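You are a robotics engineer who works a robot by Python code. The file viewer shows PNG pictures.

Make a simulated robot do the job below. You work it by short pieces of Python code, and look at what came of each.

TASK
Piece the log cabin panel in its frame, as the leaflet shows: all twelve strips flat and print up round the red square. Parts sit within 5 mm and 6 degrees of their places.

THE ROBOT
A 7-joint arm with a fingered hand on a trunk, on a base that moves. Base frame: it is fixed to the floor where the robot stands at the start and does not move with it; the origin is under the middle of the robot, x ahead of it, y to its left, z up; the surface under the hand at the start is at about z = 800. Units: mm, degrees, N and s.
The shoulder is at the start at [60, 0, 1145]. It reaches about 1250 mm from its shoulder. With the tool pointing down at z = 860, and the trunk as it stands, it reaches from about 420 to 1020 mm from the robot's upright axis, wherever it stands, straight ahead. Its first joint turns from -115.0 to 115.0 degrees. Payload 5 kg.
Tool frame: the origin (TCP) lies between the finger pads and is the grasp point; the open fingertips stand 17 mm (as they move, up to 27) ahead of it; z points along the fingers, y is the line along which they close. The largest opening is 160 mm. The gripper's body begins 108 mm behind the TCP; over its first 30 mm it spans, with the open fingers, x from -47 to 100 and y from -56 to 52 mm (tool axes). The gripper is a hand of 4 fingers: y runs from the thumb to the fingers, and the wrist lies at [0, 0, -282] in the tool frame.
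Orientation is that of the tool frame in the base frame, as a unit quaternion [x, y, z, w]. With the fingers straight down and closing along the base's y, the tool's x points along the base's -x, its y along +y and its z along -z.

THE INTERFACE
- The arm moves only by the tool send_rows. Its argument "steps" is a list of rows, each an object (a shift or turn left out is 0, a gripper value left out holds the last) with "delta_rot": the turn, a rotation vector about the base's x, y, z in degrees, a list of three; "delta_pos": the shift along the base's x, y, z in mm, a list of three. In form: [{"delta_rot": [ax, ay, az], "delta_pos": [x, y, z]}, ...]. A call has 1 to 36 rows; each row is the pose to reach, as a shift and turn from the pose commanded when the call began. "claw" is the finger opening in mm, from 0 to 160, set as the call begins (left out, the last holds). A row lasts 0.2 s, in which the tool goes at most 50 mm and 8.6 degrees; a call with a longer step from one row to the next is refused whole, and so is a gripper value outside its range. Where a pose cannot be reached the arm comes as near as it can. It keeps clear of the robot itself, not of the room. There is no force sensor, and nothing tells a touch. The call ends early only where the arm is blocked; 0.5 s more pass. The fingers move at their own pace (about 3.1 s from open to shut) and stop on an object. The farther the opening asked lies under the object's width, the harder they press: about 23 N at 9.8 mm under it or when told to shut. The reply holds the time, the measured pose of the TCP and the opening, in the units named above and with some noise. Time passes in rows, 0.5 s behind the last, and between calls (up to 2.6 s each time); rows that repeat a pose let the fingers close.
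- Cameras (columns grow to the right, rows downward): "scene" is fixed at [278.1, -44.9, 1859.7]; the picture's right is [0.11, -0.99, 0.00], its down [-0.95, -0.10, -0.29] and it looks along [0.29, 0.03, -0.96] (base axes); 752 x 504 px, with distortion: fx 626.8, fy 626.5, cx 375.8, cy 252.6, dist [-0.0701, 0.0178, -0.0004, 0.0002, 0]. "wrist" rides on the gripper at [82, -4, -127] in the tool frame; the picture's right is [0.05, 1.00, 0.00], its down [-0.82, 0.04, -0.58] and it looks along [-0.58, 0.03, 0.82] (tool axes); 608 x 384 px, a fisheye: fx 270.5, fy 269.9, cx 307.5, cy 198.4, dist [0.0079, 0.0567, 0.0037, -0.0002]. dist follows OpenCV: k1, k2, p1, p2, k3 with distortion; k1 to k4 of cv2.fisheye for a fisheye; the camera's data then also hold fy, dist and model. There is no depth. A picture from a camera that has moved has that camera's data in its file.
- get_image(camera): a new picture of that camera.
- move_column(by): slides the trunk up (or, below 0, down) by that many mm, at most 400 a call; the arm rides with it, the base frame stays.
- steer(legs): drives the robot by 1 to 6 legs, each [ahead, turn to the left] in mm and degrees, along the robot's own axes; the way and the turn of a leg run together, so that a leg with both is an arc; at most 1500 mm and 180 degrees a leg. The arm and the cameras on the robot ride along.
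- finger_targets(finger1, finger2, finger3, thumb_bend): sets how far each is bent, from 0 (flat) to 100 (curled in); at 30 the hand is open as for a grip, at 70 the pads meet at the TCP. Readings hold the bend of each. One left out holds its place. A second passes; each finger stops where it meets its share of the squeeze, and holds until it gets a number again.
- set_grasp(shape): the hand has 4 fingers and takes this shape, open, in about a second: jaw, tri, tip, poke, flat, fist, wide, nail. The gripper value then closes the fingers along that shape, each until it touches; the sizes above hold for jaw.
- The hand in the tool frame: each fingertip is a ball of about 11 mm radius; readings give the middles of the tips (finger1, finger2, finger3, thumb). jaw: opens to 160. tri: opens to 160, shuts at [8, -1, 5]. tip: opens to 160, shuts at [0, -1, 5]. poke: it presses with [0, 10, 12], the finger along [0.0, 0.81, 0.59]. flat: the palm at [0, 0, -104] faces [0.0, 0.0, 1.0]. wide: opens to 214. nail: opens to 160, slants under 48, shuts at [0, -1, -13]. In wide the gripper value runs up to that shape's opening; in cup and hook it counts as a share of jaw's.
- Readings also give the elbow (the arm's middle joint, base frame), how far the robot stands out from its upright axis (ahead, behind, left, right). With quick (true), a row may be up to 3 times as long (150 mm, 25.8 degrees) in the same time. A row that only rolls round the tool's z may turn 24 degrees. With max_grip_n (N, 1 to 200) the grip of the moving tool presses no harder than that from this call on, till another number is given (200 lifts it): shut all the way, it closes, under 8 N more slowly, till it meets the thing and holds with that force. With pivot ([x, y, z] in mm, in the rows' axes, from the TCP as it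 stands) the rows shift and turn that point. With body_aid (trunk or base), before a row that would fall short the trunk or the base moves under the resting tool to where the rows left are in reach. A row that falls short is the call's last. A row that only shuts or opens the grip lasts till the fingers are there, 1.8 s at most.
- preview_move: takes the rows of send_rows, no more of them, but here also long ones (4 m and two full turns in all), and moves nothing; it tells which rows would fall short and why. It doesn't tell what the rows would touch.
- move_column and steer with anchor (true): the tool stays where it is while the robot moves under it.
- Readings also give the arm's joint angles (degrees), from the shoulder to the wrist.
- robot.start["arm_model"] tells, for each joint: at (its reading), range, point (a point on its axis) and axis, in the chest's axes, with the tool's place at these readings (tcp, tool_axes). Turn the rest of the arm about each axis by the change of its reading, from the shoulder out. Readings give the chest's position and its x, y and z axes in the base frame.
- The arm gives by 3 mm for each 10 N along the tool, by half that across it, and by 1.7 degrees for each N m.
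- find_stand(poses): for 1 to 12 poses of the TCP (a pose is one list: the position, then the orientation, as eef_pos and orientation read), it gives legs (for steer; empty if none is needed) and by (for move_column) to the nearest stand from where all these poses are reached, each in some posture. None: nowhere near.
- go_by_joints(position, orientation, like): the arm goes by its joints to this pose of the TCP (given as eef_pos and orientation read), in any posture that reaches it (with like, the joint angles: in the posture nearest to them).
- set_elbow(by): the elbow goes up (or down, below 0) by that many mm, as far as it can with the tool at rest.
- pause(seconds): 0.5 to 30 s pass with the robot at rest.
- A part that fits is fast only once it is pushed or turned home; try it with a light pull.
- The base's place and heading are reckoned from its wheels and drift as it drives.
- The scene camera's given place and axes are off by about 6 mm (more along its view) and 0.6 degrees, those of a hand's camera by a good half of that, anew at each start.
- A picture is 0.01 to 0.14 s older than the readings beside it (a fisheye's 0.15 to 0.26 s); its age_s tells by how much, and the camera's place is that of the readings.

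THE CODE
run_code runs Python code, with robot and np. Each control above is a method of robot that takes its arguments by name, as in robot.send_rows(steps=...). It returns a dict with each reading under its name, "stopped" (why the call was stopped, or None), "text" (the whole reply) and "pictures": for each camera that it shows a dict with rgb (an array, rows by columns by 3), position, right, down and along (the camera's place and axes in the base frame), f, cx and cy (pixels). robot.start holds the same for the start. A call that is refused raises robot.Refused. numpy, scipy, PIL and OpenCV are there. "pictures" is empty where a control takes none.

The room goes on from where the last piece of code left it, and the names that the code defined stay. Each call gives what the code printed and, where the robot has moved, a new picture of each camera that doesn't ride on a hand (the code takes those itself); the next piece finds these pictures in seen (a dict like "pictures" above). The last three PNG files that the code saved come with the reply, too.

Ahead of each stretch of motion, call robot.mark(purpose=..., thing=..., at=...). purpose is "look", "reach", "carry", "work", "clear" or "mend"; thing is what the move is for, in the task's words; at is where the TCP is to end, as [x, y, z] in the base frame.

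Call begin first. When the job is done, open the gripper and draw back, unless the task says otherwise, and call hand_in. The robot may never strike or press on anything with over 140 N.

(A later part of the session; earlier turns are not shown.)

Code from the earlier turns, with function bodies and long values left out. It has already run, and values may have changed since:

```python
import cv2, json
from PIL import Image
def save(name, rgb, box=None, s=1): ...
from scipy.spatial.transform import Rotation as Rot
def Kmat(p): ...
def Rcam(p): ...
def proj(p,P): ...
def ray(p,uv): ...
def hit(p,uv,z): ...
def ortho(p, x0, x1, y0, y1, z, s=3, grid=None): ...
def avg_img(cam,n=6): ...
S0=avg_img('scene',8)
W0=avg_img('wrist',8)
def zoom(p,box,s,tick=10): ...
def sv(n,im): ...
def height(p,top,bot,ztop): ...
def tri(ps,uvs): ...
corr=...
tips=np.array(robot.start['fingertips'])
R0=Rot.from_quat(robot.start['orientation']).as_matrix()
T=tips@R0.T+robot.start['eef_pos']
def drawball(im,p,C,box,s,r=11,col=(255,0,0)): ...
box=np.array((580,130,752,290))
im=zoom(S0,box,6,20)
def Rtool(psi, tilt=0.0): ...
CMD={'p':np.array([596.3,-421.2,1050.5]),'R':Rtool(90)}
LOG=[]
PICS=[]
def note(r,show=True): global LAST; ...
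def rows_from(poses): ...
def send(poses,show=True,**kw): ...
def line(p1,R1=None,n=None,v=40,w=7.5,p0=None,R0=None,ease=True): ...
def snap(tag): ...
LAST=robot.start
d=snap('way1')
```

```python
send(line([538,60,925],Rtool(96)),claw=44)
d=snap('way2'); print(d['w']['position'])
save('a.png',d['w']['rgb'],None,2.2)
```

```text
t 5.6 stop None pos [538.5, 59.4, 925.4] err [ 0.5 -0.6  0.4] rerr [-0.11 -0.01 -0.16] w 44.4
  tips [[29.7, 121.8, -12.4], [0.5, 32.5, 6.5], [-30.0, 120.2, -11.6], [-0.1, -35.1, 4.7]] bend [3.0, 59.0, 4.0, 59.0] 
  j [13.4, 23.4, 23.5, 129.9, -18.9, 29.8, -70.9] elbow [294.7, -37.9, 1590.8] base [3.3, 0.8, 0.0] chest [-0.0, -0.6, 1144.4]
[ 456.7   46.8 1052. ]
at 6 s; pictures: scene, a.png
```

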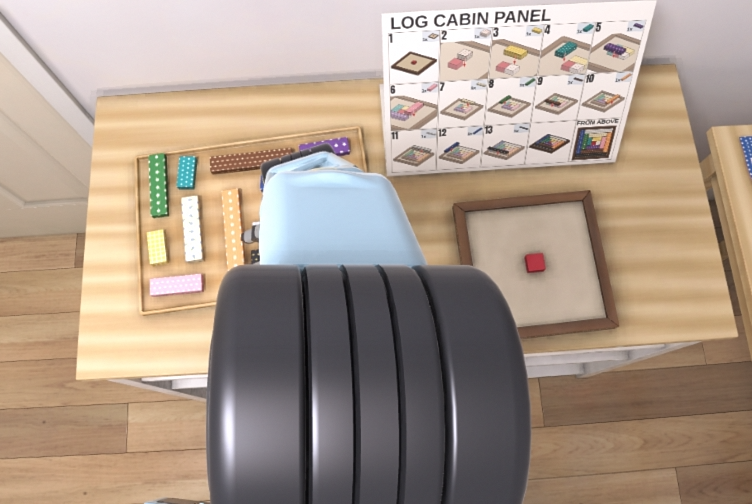

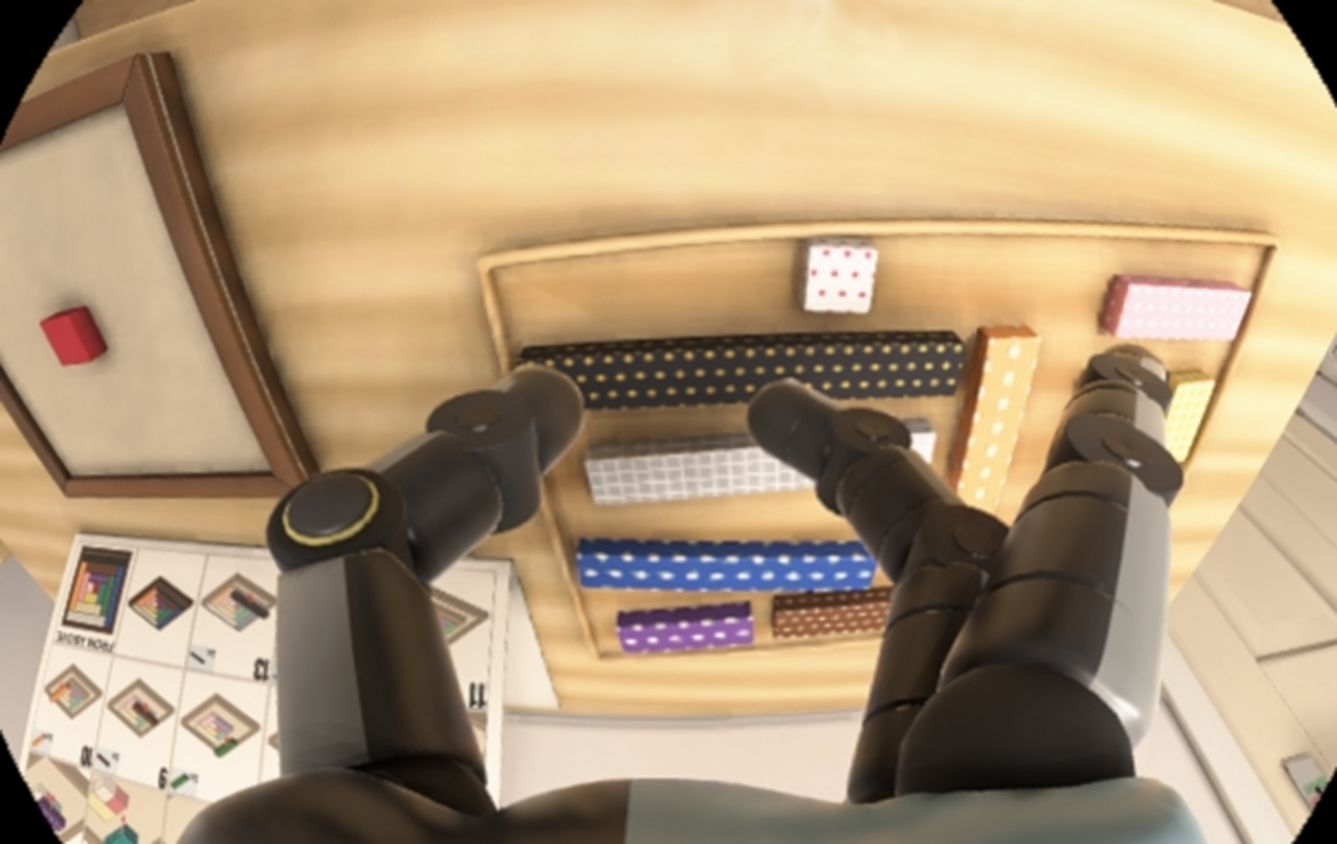

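```python
from scipy.optimize import least_squares
from scipy.ndimage import map_coordinates, gaussian_filter1d
def corrcam(p,c,e=None):
    q=dict(p); R=Rcam(p)
    pos=p['position']+R.T@np.array(c[3:6]); R2=Rot.from_rotvec(np.radians(c[:3])).as_matrix()@R
    if e is not None:
        pos=pos+e[3:6]; R2=R2@Rot.from_rotvec(np.radians(e[:3])).as_matrix()
    q['position']=pos; q['right'],q['down'],q['along']=R2; return q
def uvw(c,yaw,u,v,z):
    a=np.radians(yaw); V=np.array([np.cos(a),np.sin(a)]); U=np.array([np.sin(a),-np.cos(a)])
    return np.r_[np.array(c)+u*U+v*V,z]
f22=lambda X,Y:((X+.5)/2.2-.5,(Y+.5)/2.2-.5)
# (kind,su,sv)
obs=[('s',0,'i',1,-1,(606,317.2)),('s',0,'i',-1,-1,(482.3,330.5)),('s',0,'i',1,1,(582.3,199.8)),('s',0,'i',-1,1,(464.5,211)),
('s',0,'o',1,-1,(618.3,325.2)),('s',0,'o',1,1,(589.3,189.7)),('s',0,'o',-1,1,(453.5,203.2)),
('w',0,'i',1,-1,(320.3,35.3)),('w',0,'i',-1,-1,(477,27.8)),('w',0,'i',1,1,(338,178.2)),('w',0,'o',1,-1,(305,24.5)),('w',0,'o',-1,-1,(488,15)),('w',0,'o',1,1,(328.8,189)),
('w',1,'i',1,-1,f22(352,128)),('w',1,'i',-1,-1,f22(768,52)),('w',1,'i',-1,1,f22(789,424)),('w',1,'o',1,-1,f22(315,107)),('w',1,'o',-1,-1,f22(803,13)),
('w',2,'i',-1,-1,f22(125,100)),('w',2,'o',-1,-1,f22(137,54)),('w',2,'i',1,1,f22(69,478)),('w',2,'o',1,1,f22(66,496))]
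free=[[('s',0,(291,280.5)),('w',1,f22(1232,264)),('w',2,f22(840,279))],
      [('s',0,(382,280)),('w',0,(543.5,97)),('w',1,f22(1035,238)),('w',2,f22(485,263))],
      [('s',0,(142.5,313.5)),('w',2,f22(1273,238))],
      [('s',0,(359.2,127.5)),('w',2,f22(600,656))]]
def res0(x):
    he,sc,fr=x[:6],x[6:12],x[12:18]; r=[]
    cam=lambda k,i: corrcam(PICS[i][k],he if k=='w' else sc)
    for k,i,t,su,sv_,uv in obs:
        h=fr[4] if t=='i' else fr[5]
        r+=list((proj(cam(k,i),uvw(fr[:2],fr[2],su*h,sv_*h,fr[3]))[0]-uv)/0.5)
    for j,o in enumerate(free):
        for k,i,uv in o: r+=list((proj(cam(k,i),x[18+3*j:21+3*j])[0]-uv)/0.7)
    r+=list(he/[.35,.35,.35,3.5,3.5,4.5])+list(sc/[.6,.6,.6,6,6,9])
    return np.array(r)
x0=np.r_[np.zeros(12),605,-280,11.6,812,108,124,530,135,815,550,-20,810,450,380,810,840,50,810]
so=least_squares(res0,x0); x=so.x; np.set_printoptions(suppress=True,linewidth=160,precision=2)
print(x[:6],x[6:12],x[12:18],x[18:].reshape(-1,3),sep='\n'); print(np.round(so.fun,1))
print(np.sqrt(np.diag(np.linalg.inv(so.jac.T@so.jac))))
HE=x[:6].copy(); SC=x[6:12].copy(); FR0=x[12:18].copy()
sv('a.png',ortho(corrcam(S0,SC),430,880,-60,440,x[20],2.5,50))
sv('b.png',ortho(corrcam(PICS[2]['w'],HE),430,880,-60,440,x[20],2.5,50))
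```

```text
[ 0.16 -0.08  0.21  0.36  0.06 -0.51]
[ 0.32  0.1  -0.26  1.03 -1.53  5.66]
[ 602.8  -282.9    11.89  818.55  106.61  123.53]
[[529.1  128.62 816.85]
 [548.93 -25.18 804.36]
 [446.75 379.59 801.95]
 [836.66  48.17 804.79]]
[ 1.1 -0.7 -0.  -0.4 -0.5 -0.1 -0.6  0.2 -0.1  0.9  0.1  0.9 -0.3 -0.2  0.5 -0.1 -0.2 -0.6  1.2 -0.   0.1 -1.   0.2  0.4  0.5 -1.1 -1.3  0.7  0.3 -0.3 -1.4
  0.7  0.2 -0.6 -1.4  1.  -0.6  0.5  1.4 -1.  -0.9  1.3  1.6  0.8  0.8 -0.4 -0.2  0.7  0.5 -0.6  0.2  0.   0.6  0.3 -0.5  1.6  0.1 -1.4 -0.  -0.1  0.  -0.1
 -0.5 -0.1 -0.5 -0.1  0.5 -0.2  0.6  0.1  0.  -0.1  0.5  0.2 -0.4  0.2 -0.3  0.6]
[0.16 0.1  0.06 3.26 3.25 4.1  0.26 0.26 0.1  4.81 4.81 4.23 3.76 3.39 0.09 3.89 0.21 0.22 3.71 3.5  4.39 3.72 3.4  4.07 3.67 4.78 4.86 5.02 3.76 4.95]
at 6 s; pictures: a.png, b.png
```

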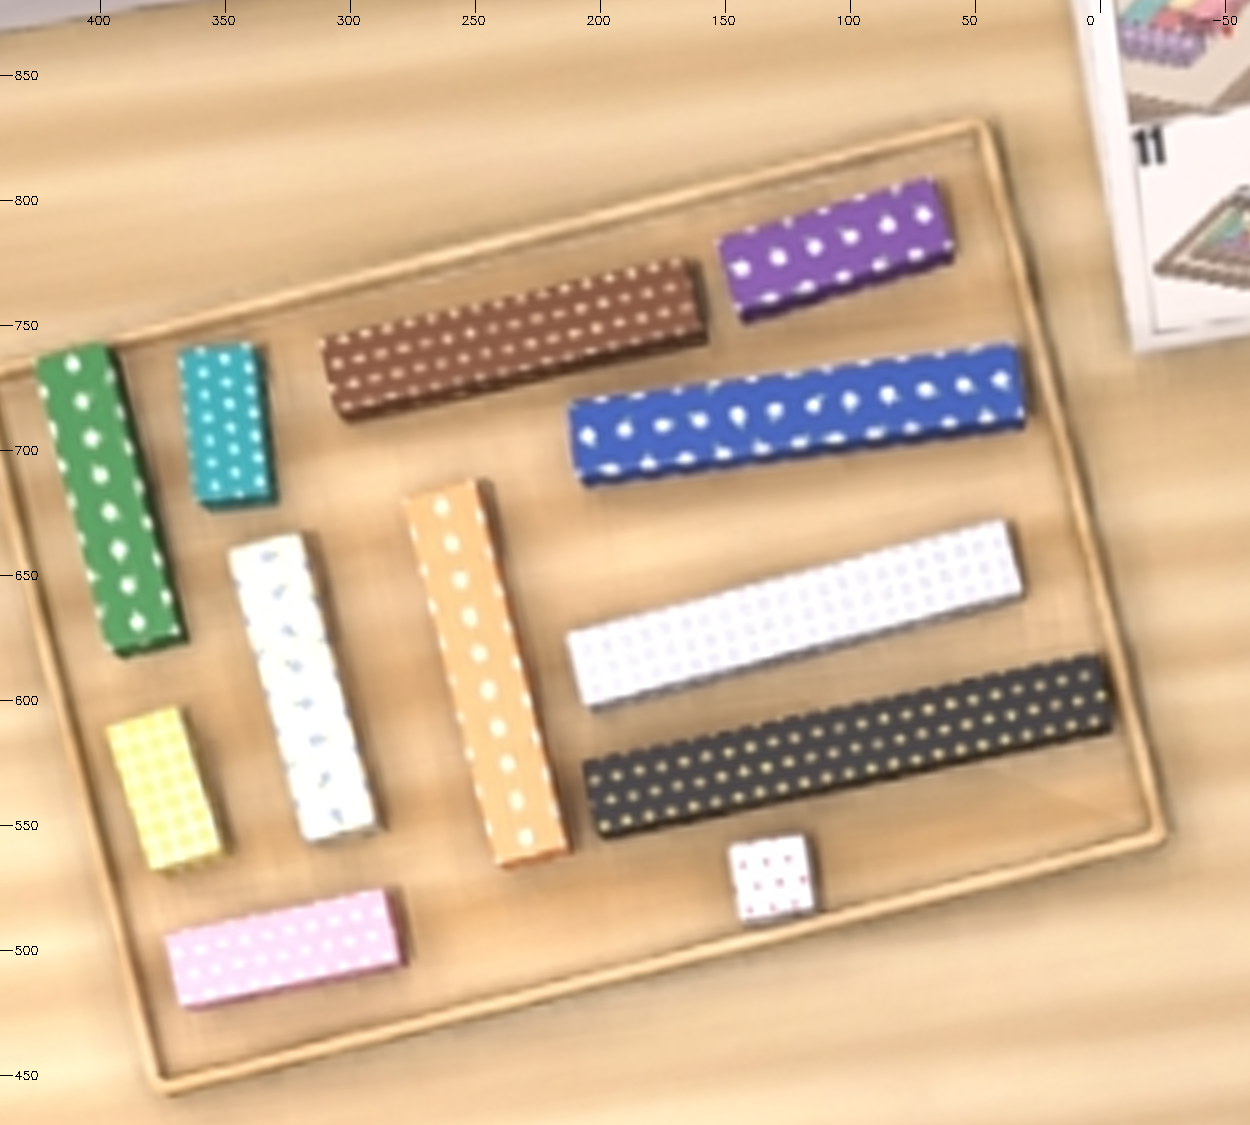

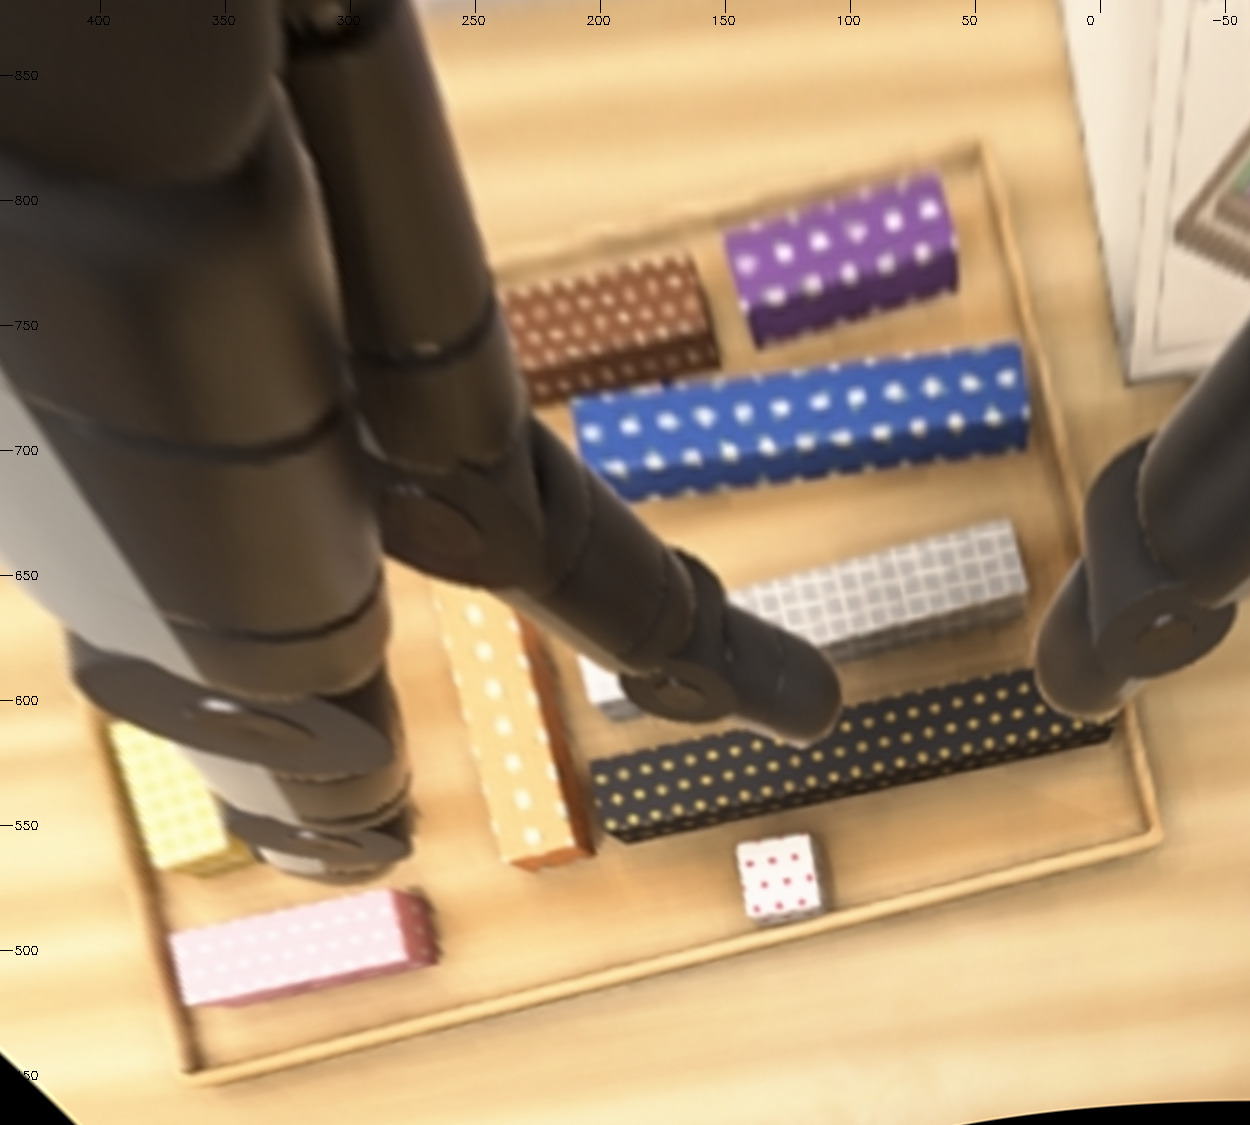

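```python
NCELL={'white1':1,'yellow':2,'teal':2,'purple':3,'pink':3,'cream':4,'green':4,'brown':5,'orange':5,'white6':6,'blue':6,'black':7}
# rough corners of tops from the rectified scene picture (px)
cor={'white1':[(729,843),(805,834),(816,911),(739,921)],'yellow':[(106,726),(178,706),(221,850),(150,870)],'teal':[(178,346),(253,342),(270,495),(194,502)],
'purple':[(718,236),(934,176),(954,249),(738,309)],'pink':[(164,936),(384,888),(400,962),(180,1008)],'cream':[(228,551),(302,533),(377,826),(303,844)],
'green':[(35,356),(108,340),(181,633),(108,650)],'brown':[(320,339),(685,256),(702,329),(337,411)],'orange':[(402,495),(477,480),(569,849),(495,866)],
'white6':[(566,634),(1005,518),(1024,592),(585,708)],'blue':[(569,402),(1016,342),(1026,417),(579,477)],'black':[(583,761),(1100,654),(1113,728),(598,834)]}
PAR={'he':HE.copy(),'sc':SC.copy(),'fr':np.array([602.8,-282.9,11.89]),'frd':np.array([818.5,106.6,123.5,811.]),'red':np.array([0.,0.,0.]),
     'dim':np.array([30.,30.,14.]),'ztray':np.array([803.]),'redh':np.array([14.])}   # dim: pitch of length, width, thickness
for n,c in cor.items():
    P=np.array([(880-r/2.5,440-cc/2.5) for cc,r in c]); m=P.mean(0)
    e1=(P[1]-P[0]+P[2]-P[3])/2; e2=(P[3]-P[0]+P[2]-P[1])/2
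    e=e1 if np.linalg.norm(e1)>np.linalg.norm(e2) else e2
    yaw=np.degrees(np.arctan2(e[1],e[0]))%180; yaw=yaw-180 if yaw>150 else yaw
    PAR['T_'+n]=np.array([m[0],m[1],yaw]); print(n,np.round(m,1),round(yaw,1),np.round([np.linalg.norm(e1),np.linalg.norm(e2)],1))
def boxpts(x,y,yaw,L,W,z0,z1):
    a=np.radians(yaw); A=np.array([np.cos(a),np.sin(a),0]); B=np.array([-np.sin(a),np.cos(a),0])
    sg=[(1,1),(-1,1),(-1,-1),(1,-1)]
    return np.array([[x,y,z]+A*s*L/2+B*t*W/2 for z in (z1,z0) for s,t in sg])
def geom(P,key):
    pit,W,T=P['dim']
    if key=='red':
        c=uvw(P['fr'][:2],P['fr'][2],P['red'][0],P['red'][1],0); z=P['frd'][3]
        return boxpts(c[0],c[1],P['fr'][2]+P['red'][2],W,W,z,z+P['redh'][0])
    if key=='fin': return boxpts(*P['fr'],2*P['frd'][1],2*P['frd'][1],P['frd'][3],P['frd'][0])
    if key=='fout': return boxpts(*P['fr'],2*P['frd'][2],2*P['frd'][2],P['frd'][3]-8,P['frd'][0])
    n=key.split('_')[1]; L=(NCELL[n]-1)*pit+W
    if key[0]=='H':   # held: full pose
        v=P[key]; B=boxpts(0,0,0,L,W,-T/2,T/2); return (Rot.from_euler('ZYX',v[3:6],degrees=True)).apply(B)+v[:3]
    z=P['ztray'][0] if key[0]=='T' else P['frd'][3]
    return boxpts(*P[key],L,W,z,z+T)
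def camof(P,i,k):
    return corrcam(PICS[i][k],P['he'] if k=='w' else P['sc'],P.get('e%d'%i) if k=='w' else None)
def toolpose(i):
    # the tool's pose as the wrist picture's camera data imply it
    p=PICS[i]['w']; Rt=Rcam(p).T@RCT; return p['position']-Rt@PCT, Rt
Rs=[Rcam(d['w'])@Rot.from_quat(d['r']['orientation']).as_matrix() for d in PICS]
RCT=Rot.from_matrix(Rs).mean().as_matrix(); PCT=np.array([82,-4,-127.])
for d in PICS: print(Rot.from_quat(d['r']['orientation']).inv().apply(d['w']['position']-d['r']['eef_pos']), d['cmd'][1].inv().apply(d['w']['position']-d['cmd'][0]))
print(RCT)
ims=[]
for i in (2,):
    c=camof(PAR,i,'w'); t,Rt=toolpose(i); box=np.array((190,140,420,260)); im=zoom(c,box,6,20)
    for C in np.array(PICS[i]['r']['fingertips'])@Rt.T+t: drawball(im,c,C,box,6)
    sv('a.png',im)
```

```text
white1 [529.1 131.1] 7.7 [30.8 31.3]
yellow [564.8 374.5] 16.8 [29.7 60.2]
teal [711.5 350.5] 6.1 [30.3 62.2]
purple [783.  105.6] 105.5 [89.7 30.3]
pink [500.6 327.2] 102.1 [90.  29.9]
cream [604.6 319. ] 14.4 [ 30.5 121. ]
green [682.1 396.8] 14.0 [ 29.9 121. ]
brown [746.5 235.6] 102.7 [149.7  29.8]
orange [611.  245.7] 14.0 [ 30.5 152.6]
white6 [634.8 122. ] 104.8 [181.6  30.6]
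blue [716.2 121. ] 97.6 [180.4  30.3]
black [582.3 100.6] 101.7 [210.8  29.9]
[  81.09   -4.92 -128.79] [  82.1   -4.5 -128.3]
[  82.64   -4.81 -128.03] [  84.35   -2.81 -128.  ]
[  82.67   -4.46 -126.58] [  82.23   -4.63 -127.  ]
[[ 0.05  1.   -0.  ]
 [-0.82  0.04 -0.58]
 [-0.58  0.03  0.82]]
at 6 s; pictures: a.png
```

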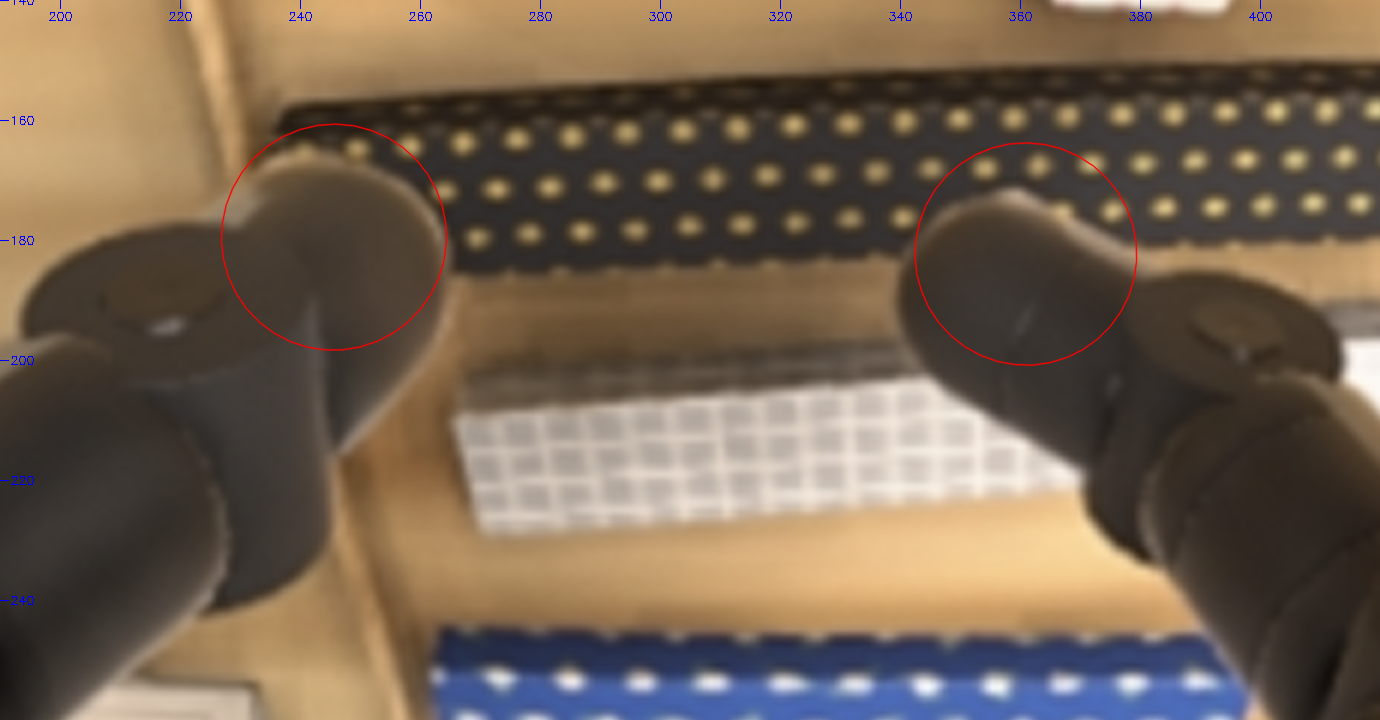

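```python
def toolray(i,uv,he):
    c=corrcam(PICS[i]['w'],he); t,Rt=toolpose(i)
    return (c['position']-t)@Rt, ray(c,[uv])[0]@Rt
def onx(i,uv,x,he):
    o,d=toolray(i,uv,he); return o+d*(x-o[0])/d[0]
he=PAR['he'].copy(); he[4]-=3.2
for nm,uv,x in [('f2 tip',(357,190),0),('f2 dip',(396,194),13),('f2 pip',f22(975,537),14),('th tip',(247,184),0),('th dip',(217,189),14),('th pip',f22(332,508),17),('f1 dip',f22(1130,372),43),('f1 pip',f22(1125,450),44)]:
    print(nm,onx(2,uv,x,he))
def fingermask(i,P,grow=0):
    c=camof(P,i,'w'); t,Rt=toolpose(i); m=np.zeros((384,608),np.uint8)
    for k,tp in enumerate(np.array(PICS[i].get('tips',PICS[i]['r']['fingertips']))):
        s=-1 if k==3 else 1; y=s*tp[1]
        dip=np.array([tp[0],s*(y+np.interp(y,[11,35,90,125],[22,18,3,-8])),tp[2]-np.interp(y,[11,35,90],[14,18,26])])
        pip=np.array([tp[0],s*np.interp(y,[11,35,90,125],[56,66,86,100]),tp[2]-np.interp(y,[11,35,90,125],[45,50,58,55])])
        base=np.array([tp[0],s*45,-110])
        for a,b,r0,r1 in((tp,dip,13,19),(dip,pip,19,22),(pip,base,22,24)):
            for q in np.linspace(0,1,14):
                C=(a+(b-a)*q)@Rt.T+t; r=r0+(r1-r0)*q+grow
                d=C-c['position']; D=np.linalg.norm(d); d/=D; e1=np.cross(d,[1,.1,.2]); e1/=np.linalg.norm(e1); e2=np.cross(d,e1)
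                th=np.linspace(0,2*np.pi,20); uv=proj(c,C+r*(np.outer(np.cos(th),e1)+np.outer(np.sin(th),e2)))
                cv2.fillPoly(m,[np.round(uv).astype(np.int32)],1)
    m[345:]=1
    yy,xx=np.mgrid[:384,:608]; m[np.hypot(xx-307.5,yy-198.4)>322]=1
    return m
def occluded(c,X,B,shrink=0.3):
    o=B.mean(0); ax=np.array([B[0]-B[1],B[0]-B[3],B[0]-B[4]]); h=np.linalg.norm(ax,axis=1)/2; ax=ax/(2*h[:,None]); h=h-shrink
    p0=(c-o)@ax.T; d=(X-c)@ax.T
    with np.errstate(divide='ignore',invalid='ignore'):
        t1=(-h-p0)/d; t2=(h-p0)/d
    tn=np.minimum(t1,t2).max(1); tf=np.maximum(t1,t2).min(1)
    return (tn<tf)&(tn<0.999)&(tf>0)
def measure(P,i,k,keys,rng=3.0,occ=None,minside=3.0,tops=False):
    c=camof(P,i,k); img=PICS[i][k]['rgb'].astype(np.float32); H,W_=img.shape[:2]
    mask=fingermask(i,P) if k=='w' else PICS[i].get('smask',np.zeros((H,W_),np.uint8))
    G={key:geom(P,key) for key in set(keys)|set(occ or [])}; out=[]
    for key in keys:
        B=G[key]; cen=B.mean(0)
        for j in range(4):
            a,b=j,(j+1)%4; mid=(B[a]+B[b]+B[a+4]+B[b+4])/4; nrm=mid-cen
            facing=(c['position']-mid)@nrm>0
            if key=='fin': facing=not facing
            ua,ub=proj(c,[B[a],B[b]]); tt=(ub-ua)/np.linalg.norm(ub-ua); nn=np.array([-tt[1],tt[0]])
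            sw=abs((proj(c,(B[a]+B[b])/2)[0]-proj(c,(B[a+4]+B[b+4])/2)[0])@nn)
            if not facing: eds=[(a,b,1.)]
            elif key=='fout': eds=[]
            elif sw>=minside: eds=[(a,b,.6)]+([] if tops else [(a+4,b+4,.5)])
            elif sw<0.6: eds=[(a,b,.6)]
            else: eds=[]
            for (m,n,wt) in eds:
                L=np.linalg.norm(B[m]-B[n]); nseg=max(2,int(round((L-6)/15))); bounds=np.linspace(3/L,1-3/L,nseg+1)
                for s0,s1 in zip(bounds[:-1],bounds[1:]):
                    s=np.linspace(s0,s1,14); X=B[m]+np.outer(s,B[n]-B[m]); uv=proj(c,X)
                    if ((X-c['position'])@c['along']).min()<5: continue
                    if uv.min()<rng+3 or uv[:,0].max()>W_-rng-4 or uv[:,1].max()>H-rng-4: continue
                    if mask[np.round(uv[:,1]).astype(int),np.round(uv[:,0]).astype(int)].any(): continue
                    if any(occluded(c['position'],X,G[o],-0.8).any() for o in G if o!=key and o not in('fin','fout')): continue
                    t_=uv[-1]-uv[0]; t_/=np.linalg.norm(t_); n_=np.array([-t_[1],t_[0]])
                    r=min(rng,max(1.5,sw*0.5)) if facing and sw>=minside else rng
                    off=np.arange(-r-1.5,r+1.51,0.25); pts=uv[:,None,:]+off[None,:,None]*n_
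                    prof=np.stack([map_coordinates(img[...,ch],[pts[...,1],pts[...,0]],order=1) for ch in range(3)],-1)
                    prof=np.median(prof,0) if key not in('fin','fout','red') else prof.mean(0)
                    g=np.linalg.norm(gaussian_filter1d(prof,2.0,axis=0,order=1,mode='nearest'),axis=1)*4
                    ok=np.abs(off)<=r; ii=[q for q in range(1,len(off)-1) if ok[q] and g[q]>=g[q-1] and g[q]>g[q+1]]
                    if not ii: continue
                    q=max(ii,key=lambda q:g[q])
                    if g[q]<9: continue
                    dq=0.5*(g[q-1]-g[q+1])/(g[q-1]-2*g[q]+g[q+1]); o_=off[q]+dq*0.25
                    sm=(s0+s1)/2; u0=proj(c,B[m]+sm*(B[n]-B[m]))[0]
                    out.append((i,k,key,m,n,sm,u0+o_*n_,n_,wt))
    return out
PRI={'he':(np.zeros(6),np.array([.35,.35,.35,3.5,3.5,4.5])),'sc':(np.zeros(6),np.array([.6,.6,.6,6,6,9])),'red':(np.zeros(3),np.array([.3,.3,.3]))}
ESIG=np.array([.15,.15,.15,.6,.6,.6])
def solve(P,E,free,extra=None,sig=0.35,verbose=False):
    groups={}
    for e in E: groups.setdefault((e[0],e[1]),{}).setdefault(e[2],[]).append(e)
    pk={g:{key:(np.array([e[3] for e in es]),np.array([e[4] for e in es]),np.array([e[5] for e in es]),np.array([e[6] for e in es]),np.array([e[7] for e in es]),np.array([e[8] for e in es])) for key,es in d.items()} for g,d in groups.items()}
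    sizes=[len(P[f]) for f in free]; x0=np.concatenate([P[f] for f in free])
    def unpack(x):
        Q=dict(P); o=0
        for f,s in zip(free,sizes): Q[f]=x[o:o+s]; o+=s
        return Q
    def res(x,raw=False):
        Q=unpack(x); r=[]; G={}
        for (i,k),d in pk.items():
            c=camof(Q,i,k); Xs=[];U=[];N=[];Wt=[]
            for key,(m,n,s,u,nn,w) in d.items():
                if key not in G: G[key]=geom(Q,key)
                B=G[key]; Xs.append(B[m]+s[:,None]*(B[n]-B[m])); U.append(u); N.append(nn); Wt.append(w)
            rr=((proj(c,np.vstack(Xs))-np.vstack(U))*np.vstack(N)).sum(1)
            if raw: r.append(((i,k),len(rr),round(float(1.48*np.median(np.abs(rr))),2))); continue
            z=rr*np.concatenate(Wt)/sig; r.append(np.sign(z)*np.sqrt(2*np.log1p(z*z/2)))
        if raw: return r
        for f,s in zip(free,sizes):
            if f in PRI: r.append((Q[f]-PRI[f][0])/PRI[f][1])
            elif f[0]=='e' and f[1:].isdigit(): r.append(Q[f]/ESIG)
            else: r.append((Q[f]-P[f])/30)
        if extra: r.append(np.atleast_1d(extra(Q)))
        return np.concatenate(r)
    so=least_squares(lambda d:res(x0+d),np.zeros(len(x0)),diff_step=None,x_scale='jac',max_nfev=25)
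    Q=unpack(x0+so.x); sd=np.sqrt(np.diag(np.linalg.pinv(so.jac.T@so.jac))); o=0; SD={}
    for f,s in zip(free,sizes): SD[f]=sd[o:o+s]; o+=s
    if verbose: print(res(x0+so.x,True))
    return Q,SD
def overlay(P,i,k,keys,box,s,E=None):
    c=camof(P,i,k); box=np.array(box); im=zoom(c,box,s,20)
    for key in keys:
        B=geom(P,key)
        for m,n in[(0,1),(1,2),(2,3),(3,0)]+([(4,5),(5,6),(6,7),(7,4)] if key!='fout' else []):
            X=B[m]+np.outer(np.linspace(0,1,12),B[n]-B[m])
            if ((X-c['position'])@c['along']).min()<5: continue
            uv=(proj(c,X)-box[:2])*s
            cv2.polylines(im,[np.round(uv*8).astype(np.int32)],False,(255,0,0) if m<4 else (0,160,255),1,cv2.LINE_AA,3)
    for e in E or []:
        if e[0]==i and e[1]==k: cv2.circle(im,tuple(np.round((e[6]-box[:2])*s).astype(int).tolist()),2,(0,255,0),-1)
    return im
TK=['T_'+n for n in NCELL]; FK=['red','fin','fout']
for i in range(3): PAR['e%d'%i]=np.zeros(6)
import time; t0=time.time()
for it,rng in enumerate((3,2.5,2)):
    E=measure(PAR,0,'s',TK+FK,min(rng,2))
    for i in range(3): E+=measure(PAR,i,'w',TK+FK,rng)
    PAR,SD=solve(PAR,E,['he','sc','fr','frd','dim','ztray','redh','red','e0','e1','e2']+TK,verbose=True)
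print(time.time()-t0)
for k in SD: print(k,PAR[k],SD[k])
sv('a.png',overlay(PAR,2,'w',TK+FK,(200,80,608,310),3.5,E))
sv('b.png',overlay(PAR,1,'w',TK+FK,(130,0,400,230),5,E))
im=PICS[2]['w']['rgb'].copy(); m=fingermask(2,PAR); im[m>0]=im[m>0]//2+np.array([0,60,0],np.uint8); save('c.png',im,None,1.5)
```

```text
f2 tip [ 0.   29.9   4.52]
f2 dip [ 13.    44.84 -17.22]
f2 pip [ 14.    55.87 -53.85]
th tip [  0.   -34.39   5.6 ]
th dip [ 14.   -43.16 -21.46]
th pip [ 17.   -61.12 -56.48]
f1 dip [ 43.    90.95 -36.67]
f1 pip [ 44.    65.96 -66.27]
[((0, 's'), 252, 0.18), ((0, 'w'), 170, 0.31), ((1, 'w'), 178, 0.27), ((2, 'w'), 241, 0.21)]
[((0, 's'), 222, 0.18), ((0, 'w'), 177, 0.3), ((1, 'w'), 165, 0.23), ((2, 'w'), 217, 0.19)]
[((0, 's'), 222, 0.17), ((0, 'w'), 179, 0.3), ((1, 'w'), 164, 0.21), ((2, 'w'), 211, 0.17)]
25.190988540649414
he [-0.11  0.08  0.18  1.75  0.77 -2.15] [0.1  0.11 0.13 2.89 2.95 3.84]
sc [ 0.32  0.22 -0.27  5.04 -0.37 10.62] [0.16 0.15 0.12 3.48 3.66 3.92]
fr [ 600.5  -282.81   11.85] [3.25 2.99 0.13]
frd [821.89 105.69 123.88 816.7 ] [3.84 0.23 0.27 3.88]
dim [30.08 29.39 13.6 ] [0.09 0.14 0.23]
ztray [805.1] [3.9]
redh [14.39] [0.52]
red [ 0.19 -0.01  0.  ] [0.19 0.17 0.29]
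e0 [-0.08 -0.06  0.   -0.04 -0.18  0.03] [0.09 0.1  0.09 0.54 0.53 0.48]
e1 [ 0.07  0.07  0.03  0.03  0.09 -0.4 ] [0.09 0.1  0.09 0.47 0.42 0.4 ]
e2 [ 0.05 -0.03 -0.04 -0.02  0.14  0.42] [0.09 0.1  0.09 0.56 0.57 0.46]
T_white1 [528.1  129.21   8.95] [3.22 3.03 1.25]
T_yellow [563.45 370.7   17.94] [3.4  3.35 1.15]
T_teal [709.61 346.2    5.44] [3.54 3.44 1.25]
T_purple [779.66 104.15 106.55] [3.48 3.23 0.46]
T_pink [499.89 323.69 102.02] [3.3  3.24 0.39]
T_cream [603.98 315.66  15.23] [3.41 3.29 0.4 ]
T_green [680.93 392.56  13.92] [3.55 3.49 0.43]
T_brown [742.98 232.62 102.78] [3.47 3.35 0.31]
T_orange [609.18 242.92  14.18] [3.34 3.2  0.26]
T_white6 [633.16 119.99 104.76] [3.3  3.11 0.19]
T_blue [713.47 119.43  97.56] [3.39 3.18 0.21]
T_black [581.43  98.89 101.98] [3.25 3.06 0.15]
at 6 s; pictures: a.png, b.png, c.png
```

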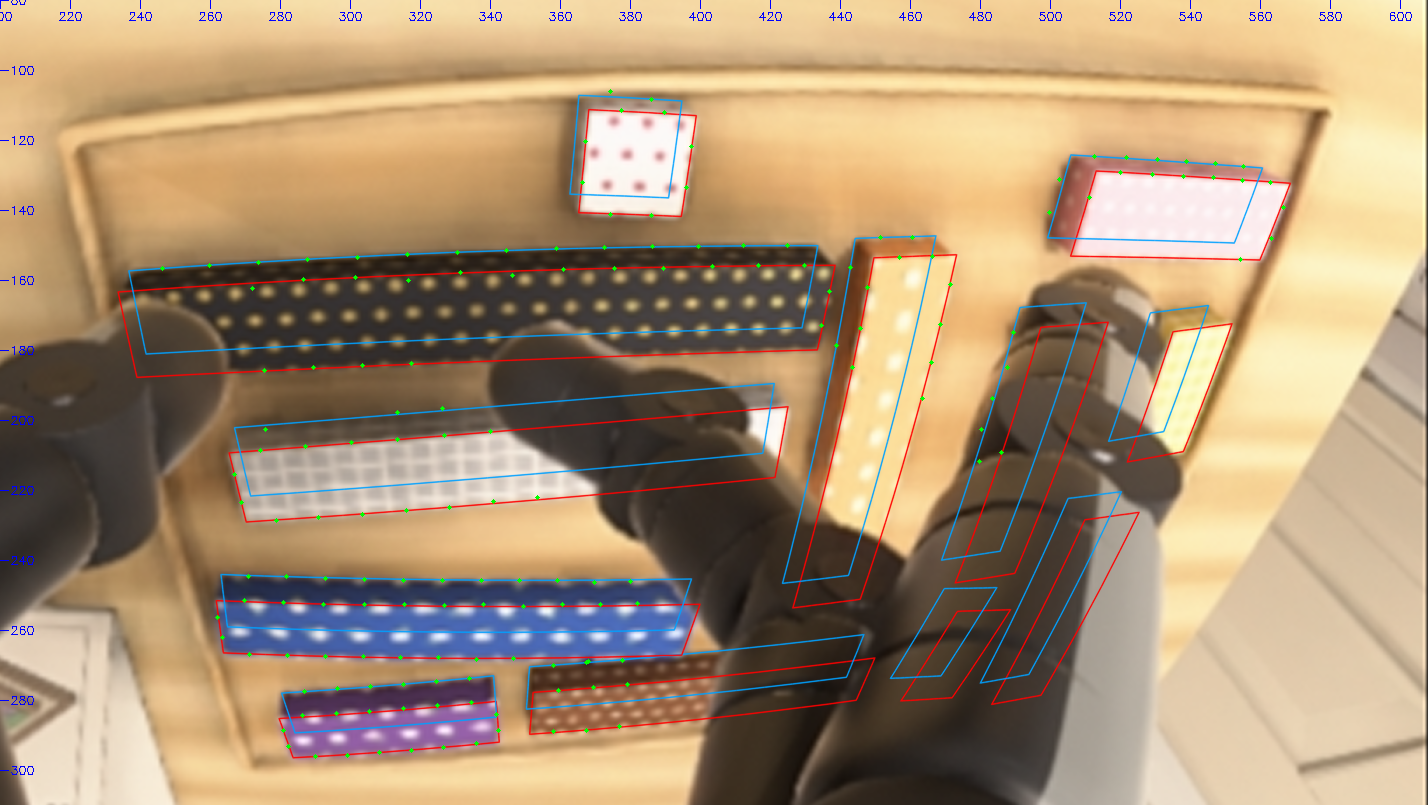

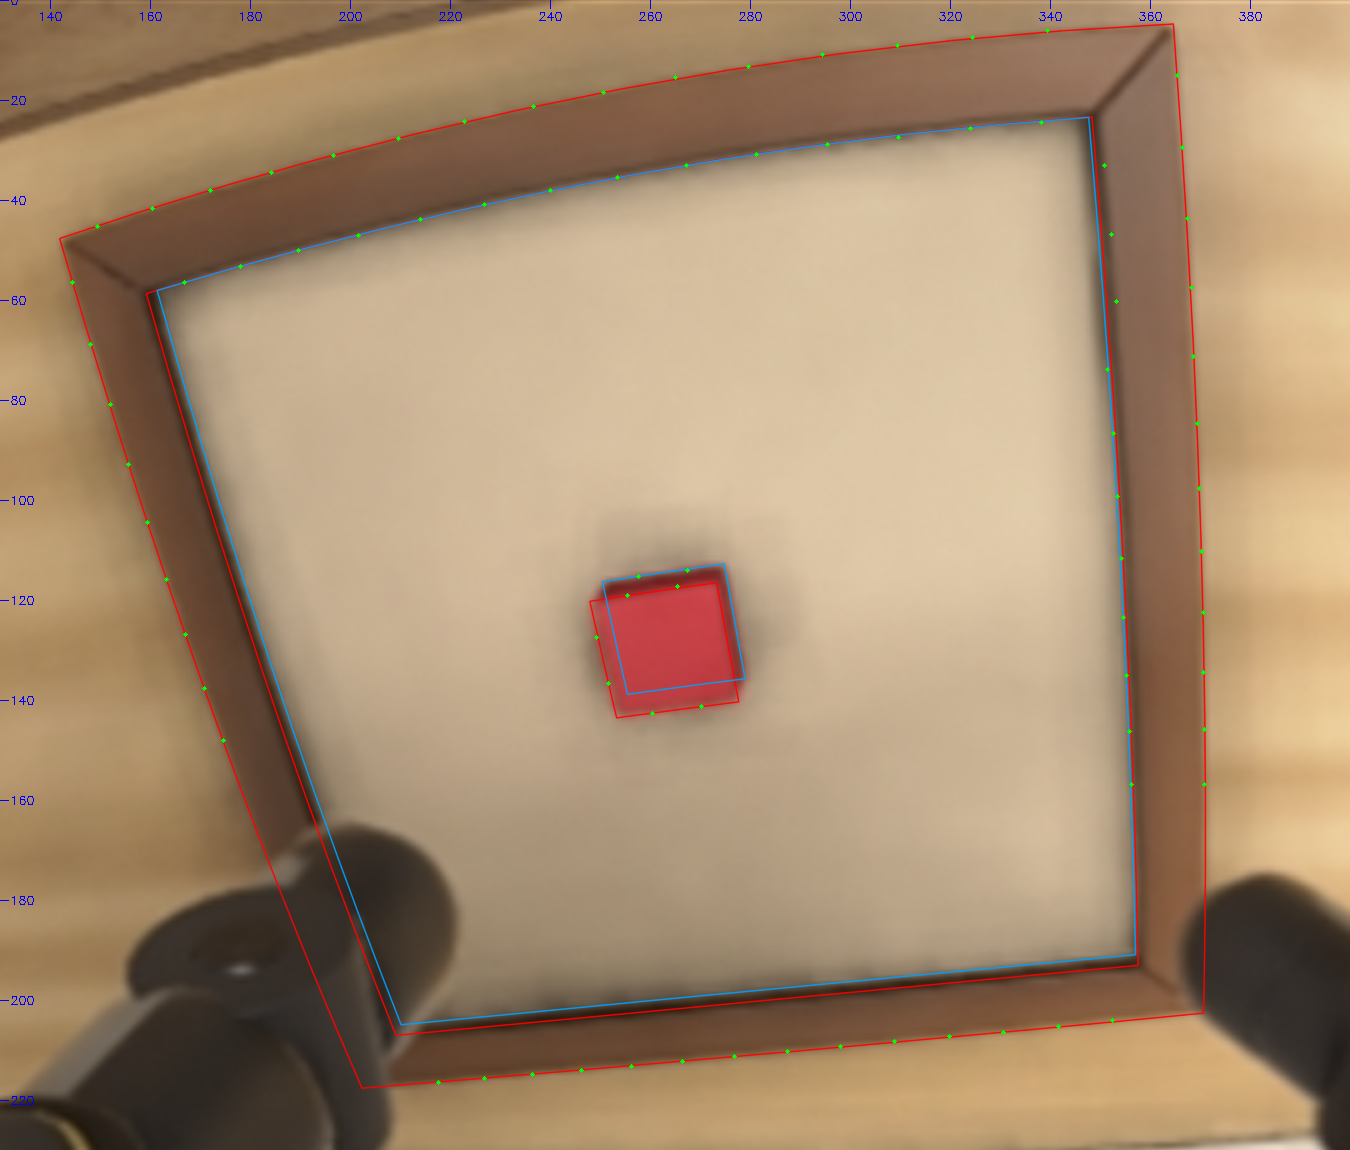

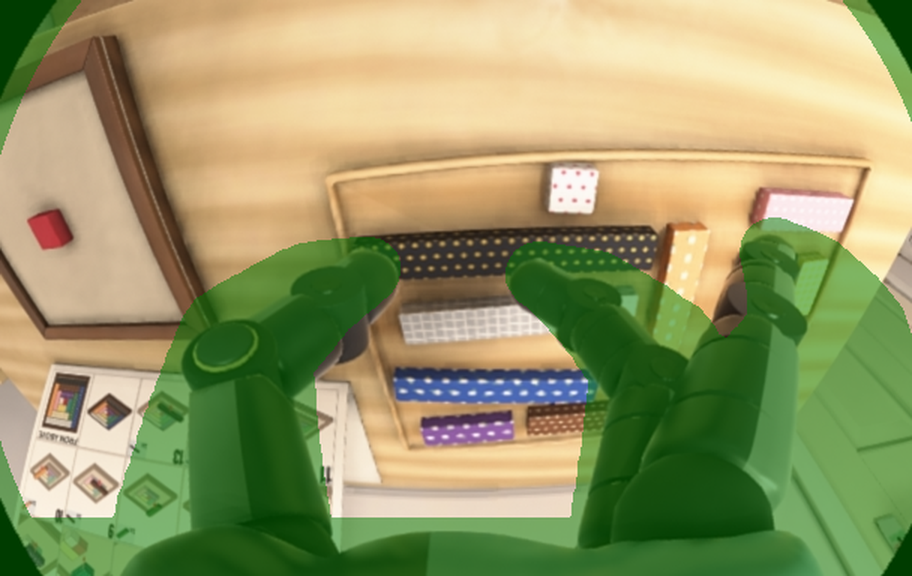

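```python
send(line([526,130,852],Rtool(98.5)))
d=snap('hover white1'); i=len(PICS)-1; PAR['e%d'%i]=np.zeros(6)
print(d['w']['position'], toolpose(i)[0])
sv('a.png',overlay(PAR,i,'w',TK+FK,(150,60,480,270),4))
```

```text
t 6.8 stop None pos [524.5, 132.0, 852.0] err [-1.5  2.   0. ] rerr [-0.22 -0.13 -0.35] w 44.4
  tips [[29.7, 121.8, -12.4], [0.5, 32.5, 6.5], [-29.8, 125.5, -14.7], [-0.1, -35.1, 4.7]] bend [3.0, 59.0, 2.0, 59.0] 
  j [-1.0, 31.5, 17.2, 130.2, -25.7, 21.3, -58.3] elbow [355.6, 16.1, 1547.8] base [3.3, 0.8, 0.0] chest [-0.1, -0.5, 1144.5]
[444.8 116.2 979.9] [525.8  131.43 853.11]
at 7 s; pictures: scene, a.png
```

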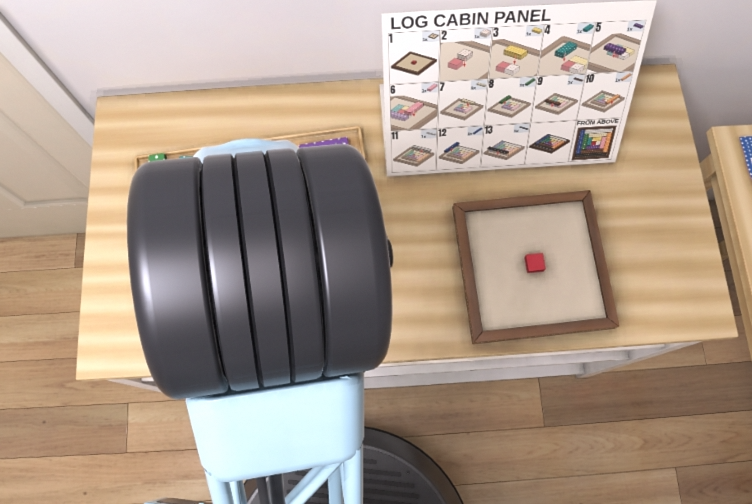

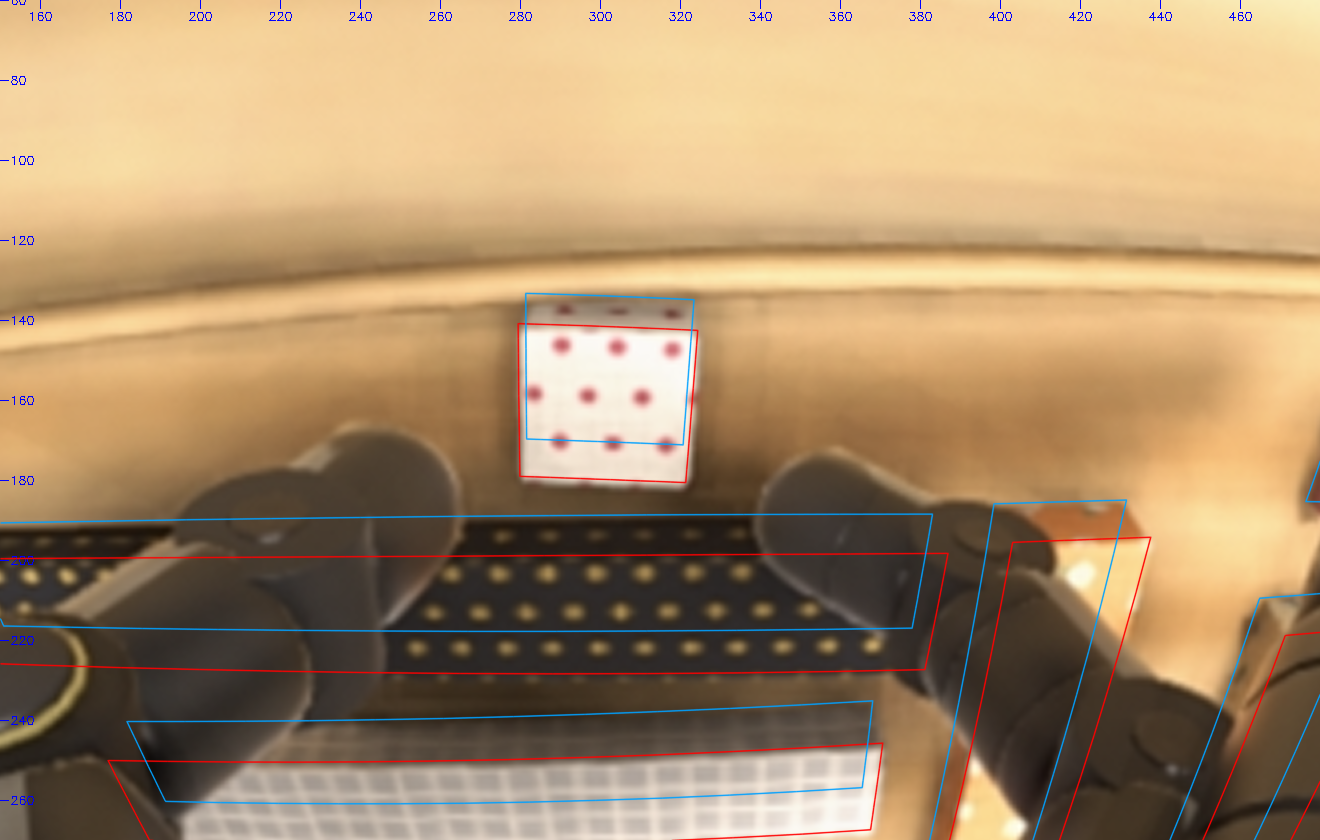

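```python
send(line([526,129.5,820],n=4))
d=snap('down white1'); i=len(PICS)-1; PAR['e%d'%i]=np.zeros(6)
print(toolpose(i)[0])
im=overlay(PAR,i,'w',['T_white1','T_black'],(200,110,420,250),5)
sv('a.png',im)
```

```text
t 7.8 stop None pos [526.2, 130.6, 823.7] err [0.2 1.1 3.7] rerr [-0.11 -0.01  0.1 ] w 45.1
  tips [[29.7, 121.8, -12.4], [0.5, 32.5, 6.5], [-29.8, 125.5, -14.7], [-0.1, -35.1, 4.7]] bend [3.0, 59.0, 2.0, 59.0] 
  j [-3.0, 34.8, 14.5, 129.9, -27.8, 18.1, -57.0] elbow [379.5, 29.4, 1531.2] base [3.3, 0.8, 0.0] chest [-0.2, -0.5, 1144.6]
[525.93 130.68 824.67]
at 8 s; pictures: scene, a.png
```

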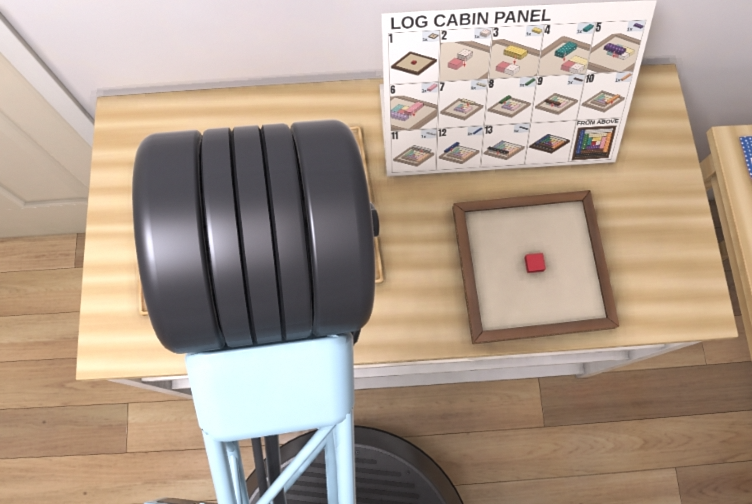

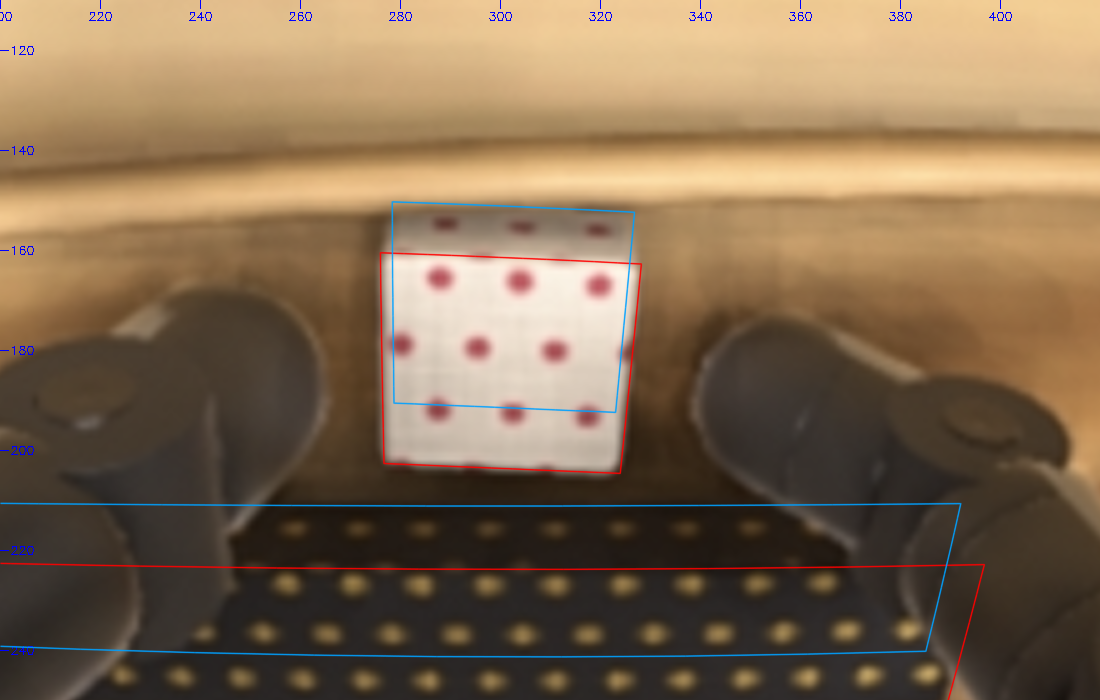

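```python
p=np.array([526,129.5,823.8])
send([(p,CMD['R'])]*4,claw=20,max_grip_n=10)
d=snap('grip white1'); i=len(PICS)-1; PAR['e%d'%i]=np.zeros(6)
print(toolpose(i)[0])
sv('a.png',overlay(PAR,i,'w',['T_white1','T_black'],(200,110,420,250),5))
```

```text
t 9.1 stop None pos [526.8, 131.4, 826.0] err [0.8 1.9 2.2] rerr [-0.11 -0.12  0.22] w 28.2
  tips [[30.0, 119.6, -10.7], [-0.5, 22.3, 5.4], [-30.2, 118.5, -9.5], [-0.3, -25.4, 4.4]] bend [5.0, 65.0, 6.0, 63.0] 
  j [-2.9, 34.6, 14.7, 130.1, -27.8, 18.2, -57.0] elbow [376.8, 30.2, 1534.6] base [3.3, 0.8, 0.0] chest [-0.0, -0.5, 1144.4]
[525.39 130.09 825.55]
at 9 s; pictures: scene, a.png
```

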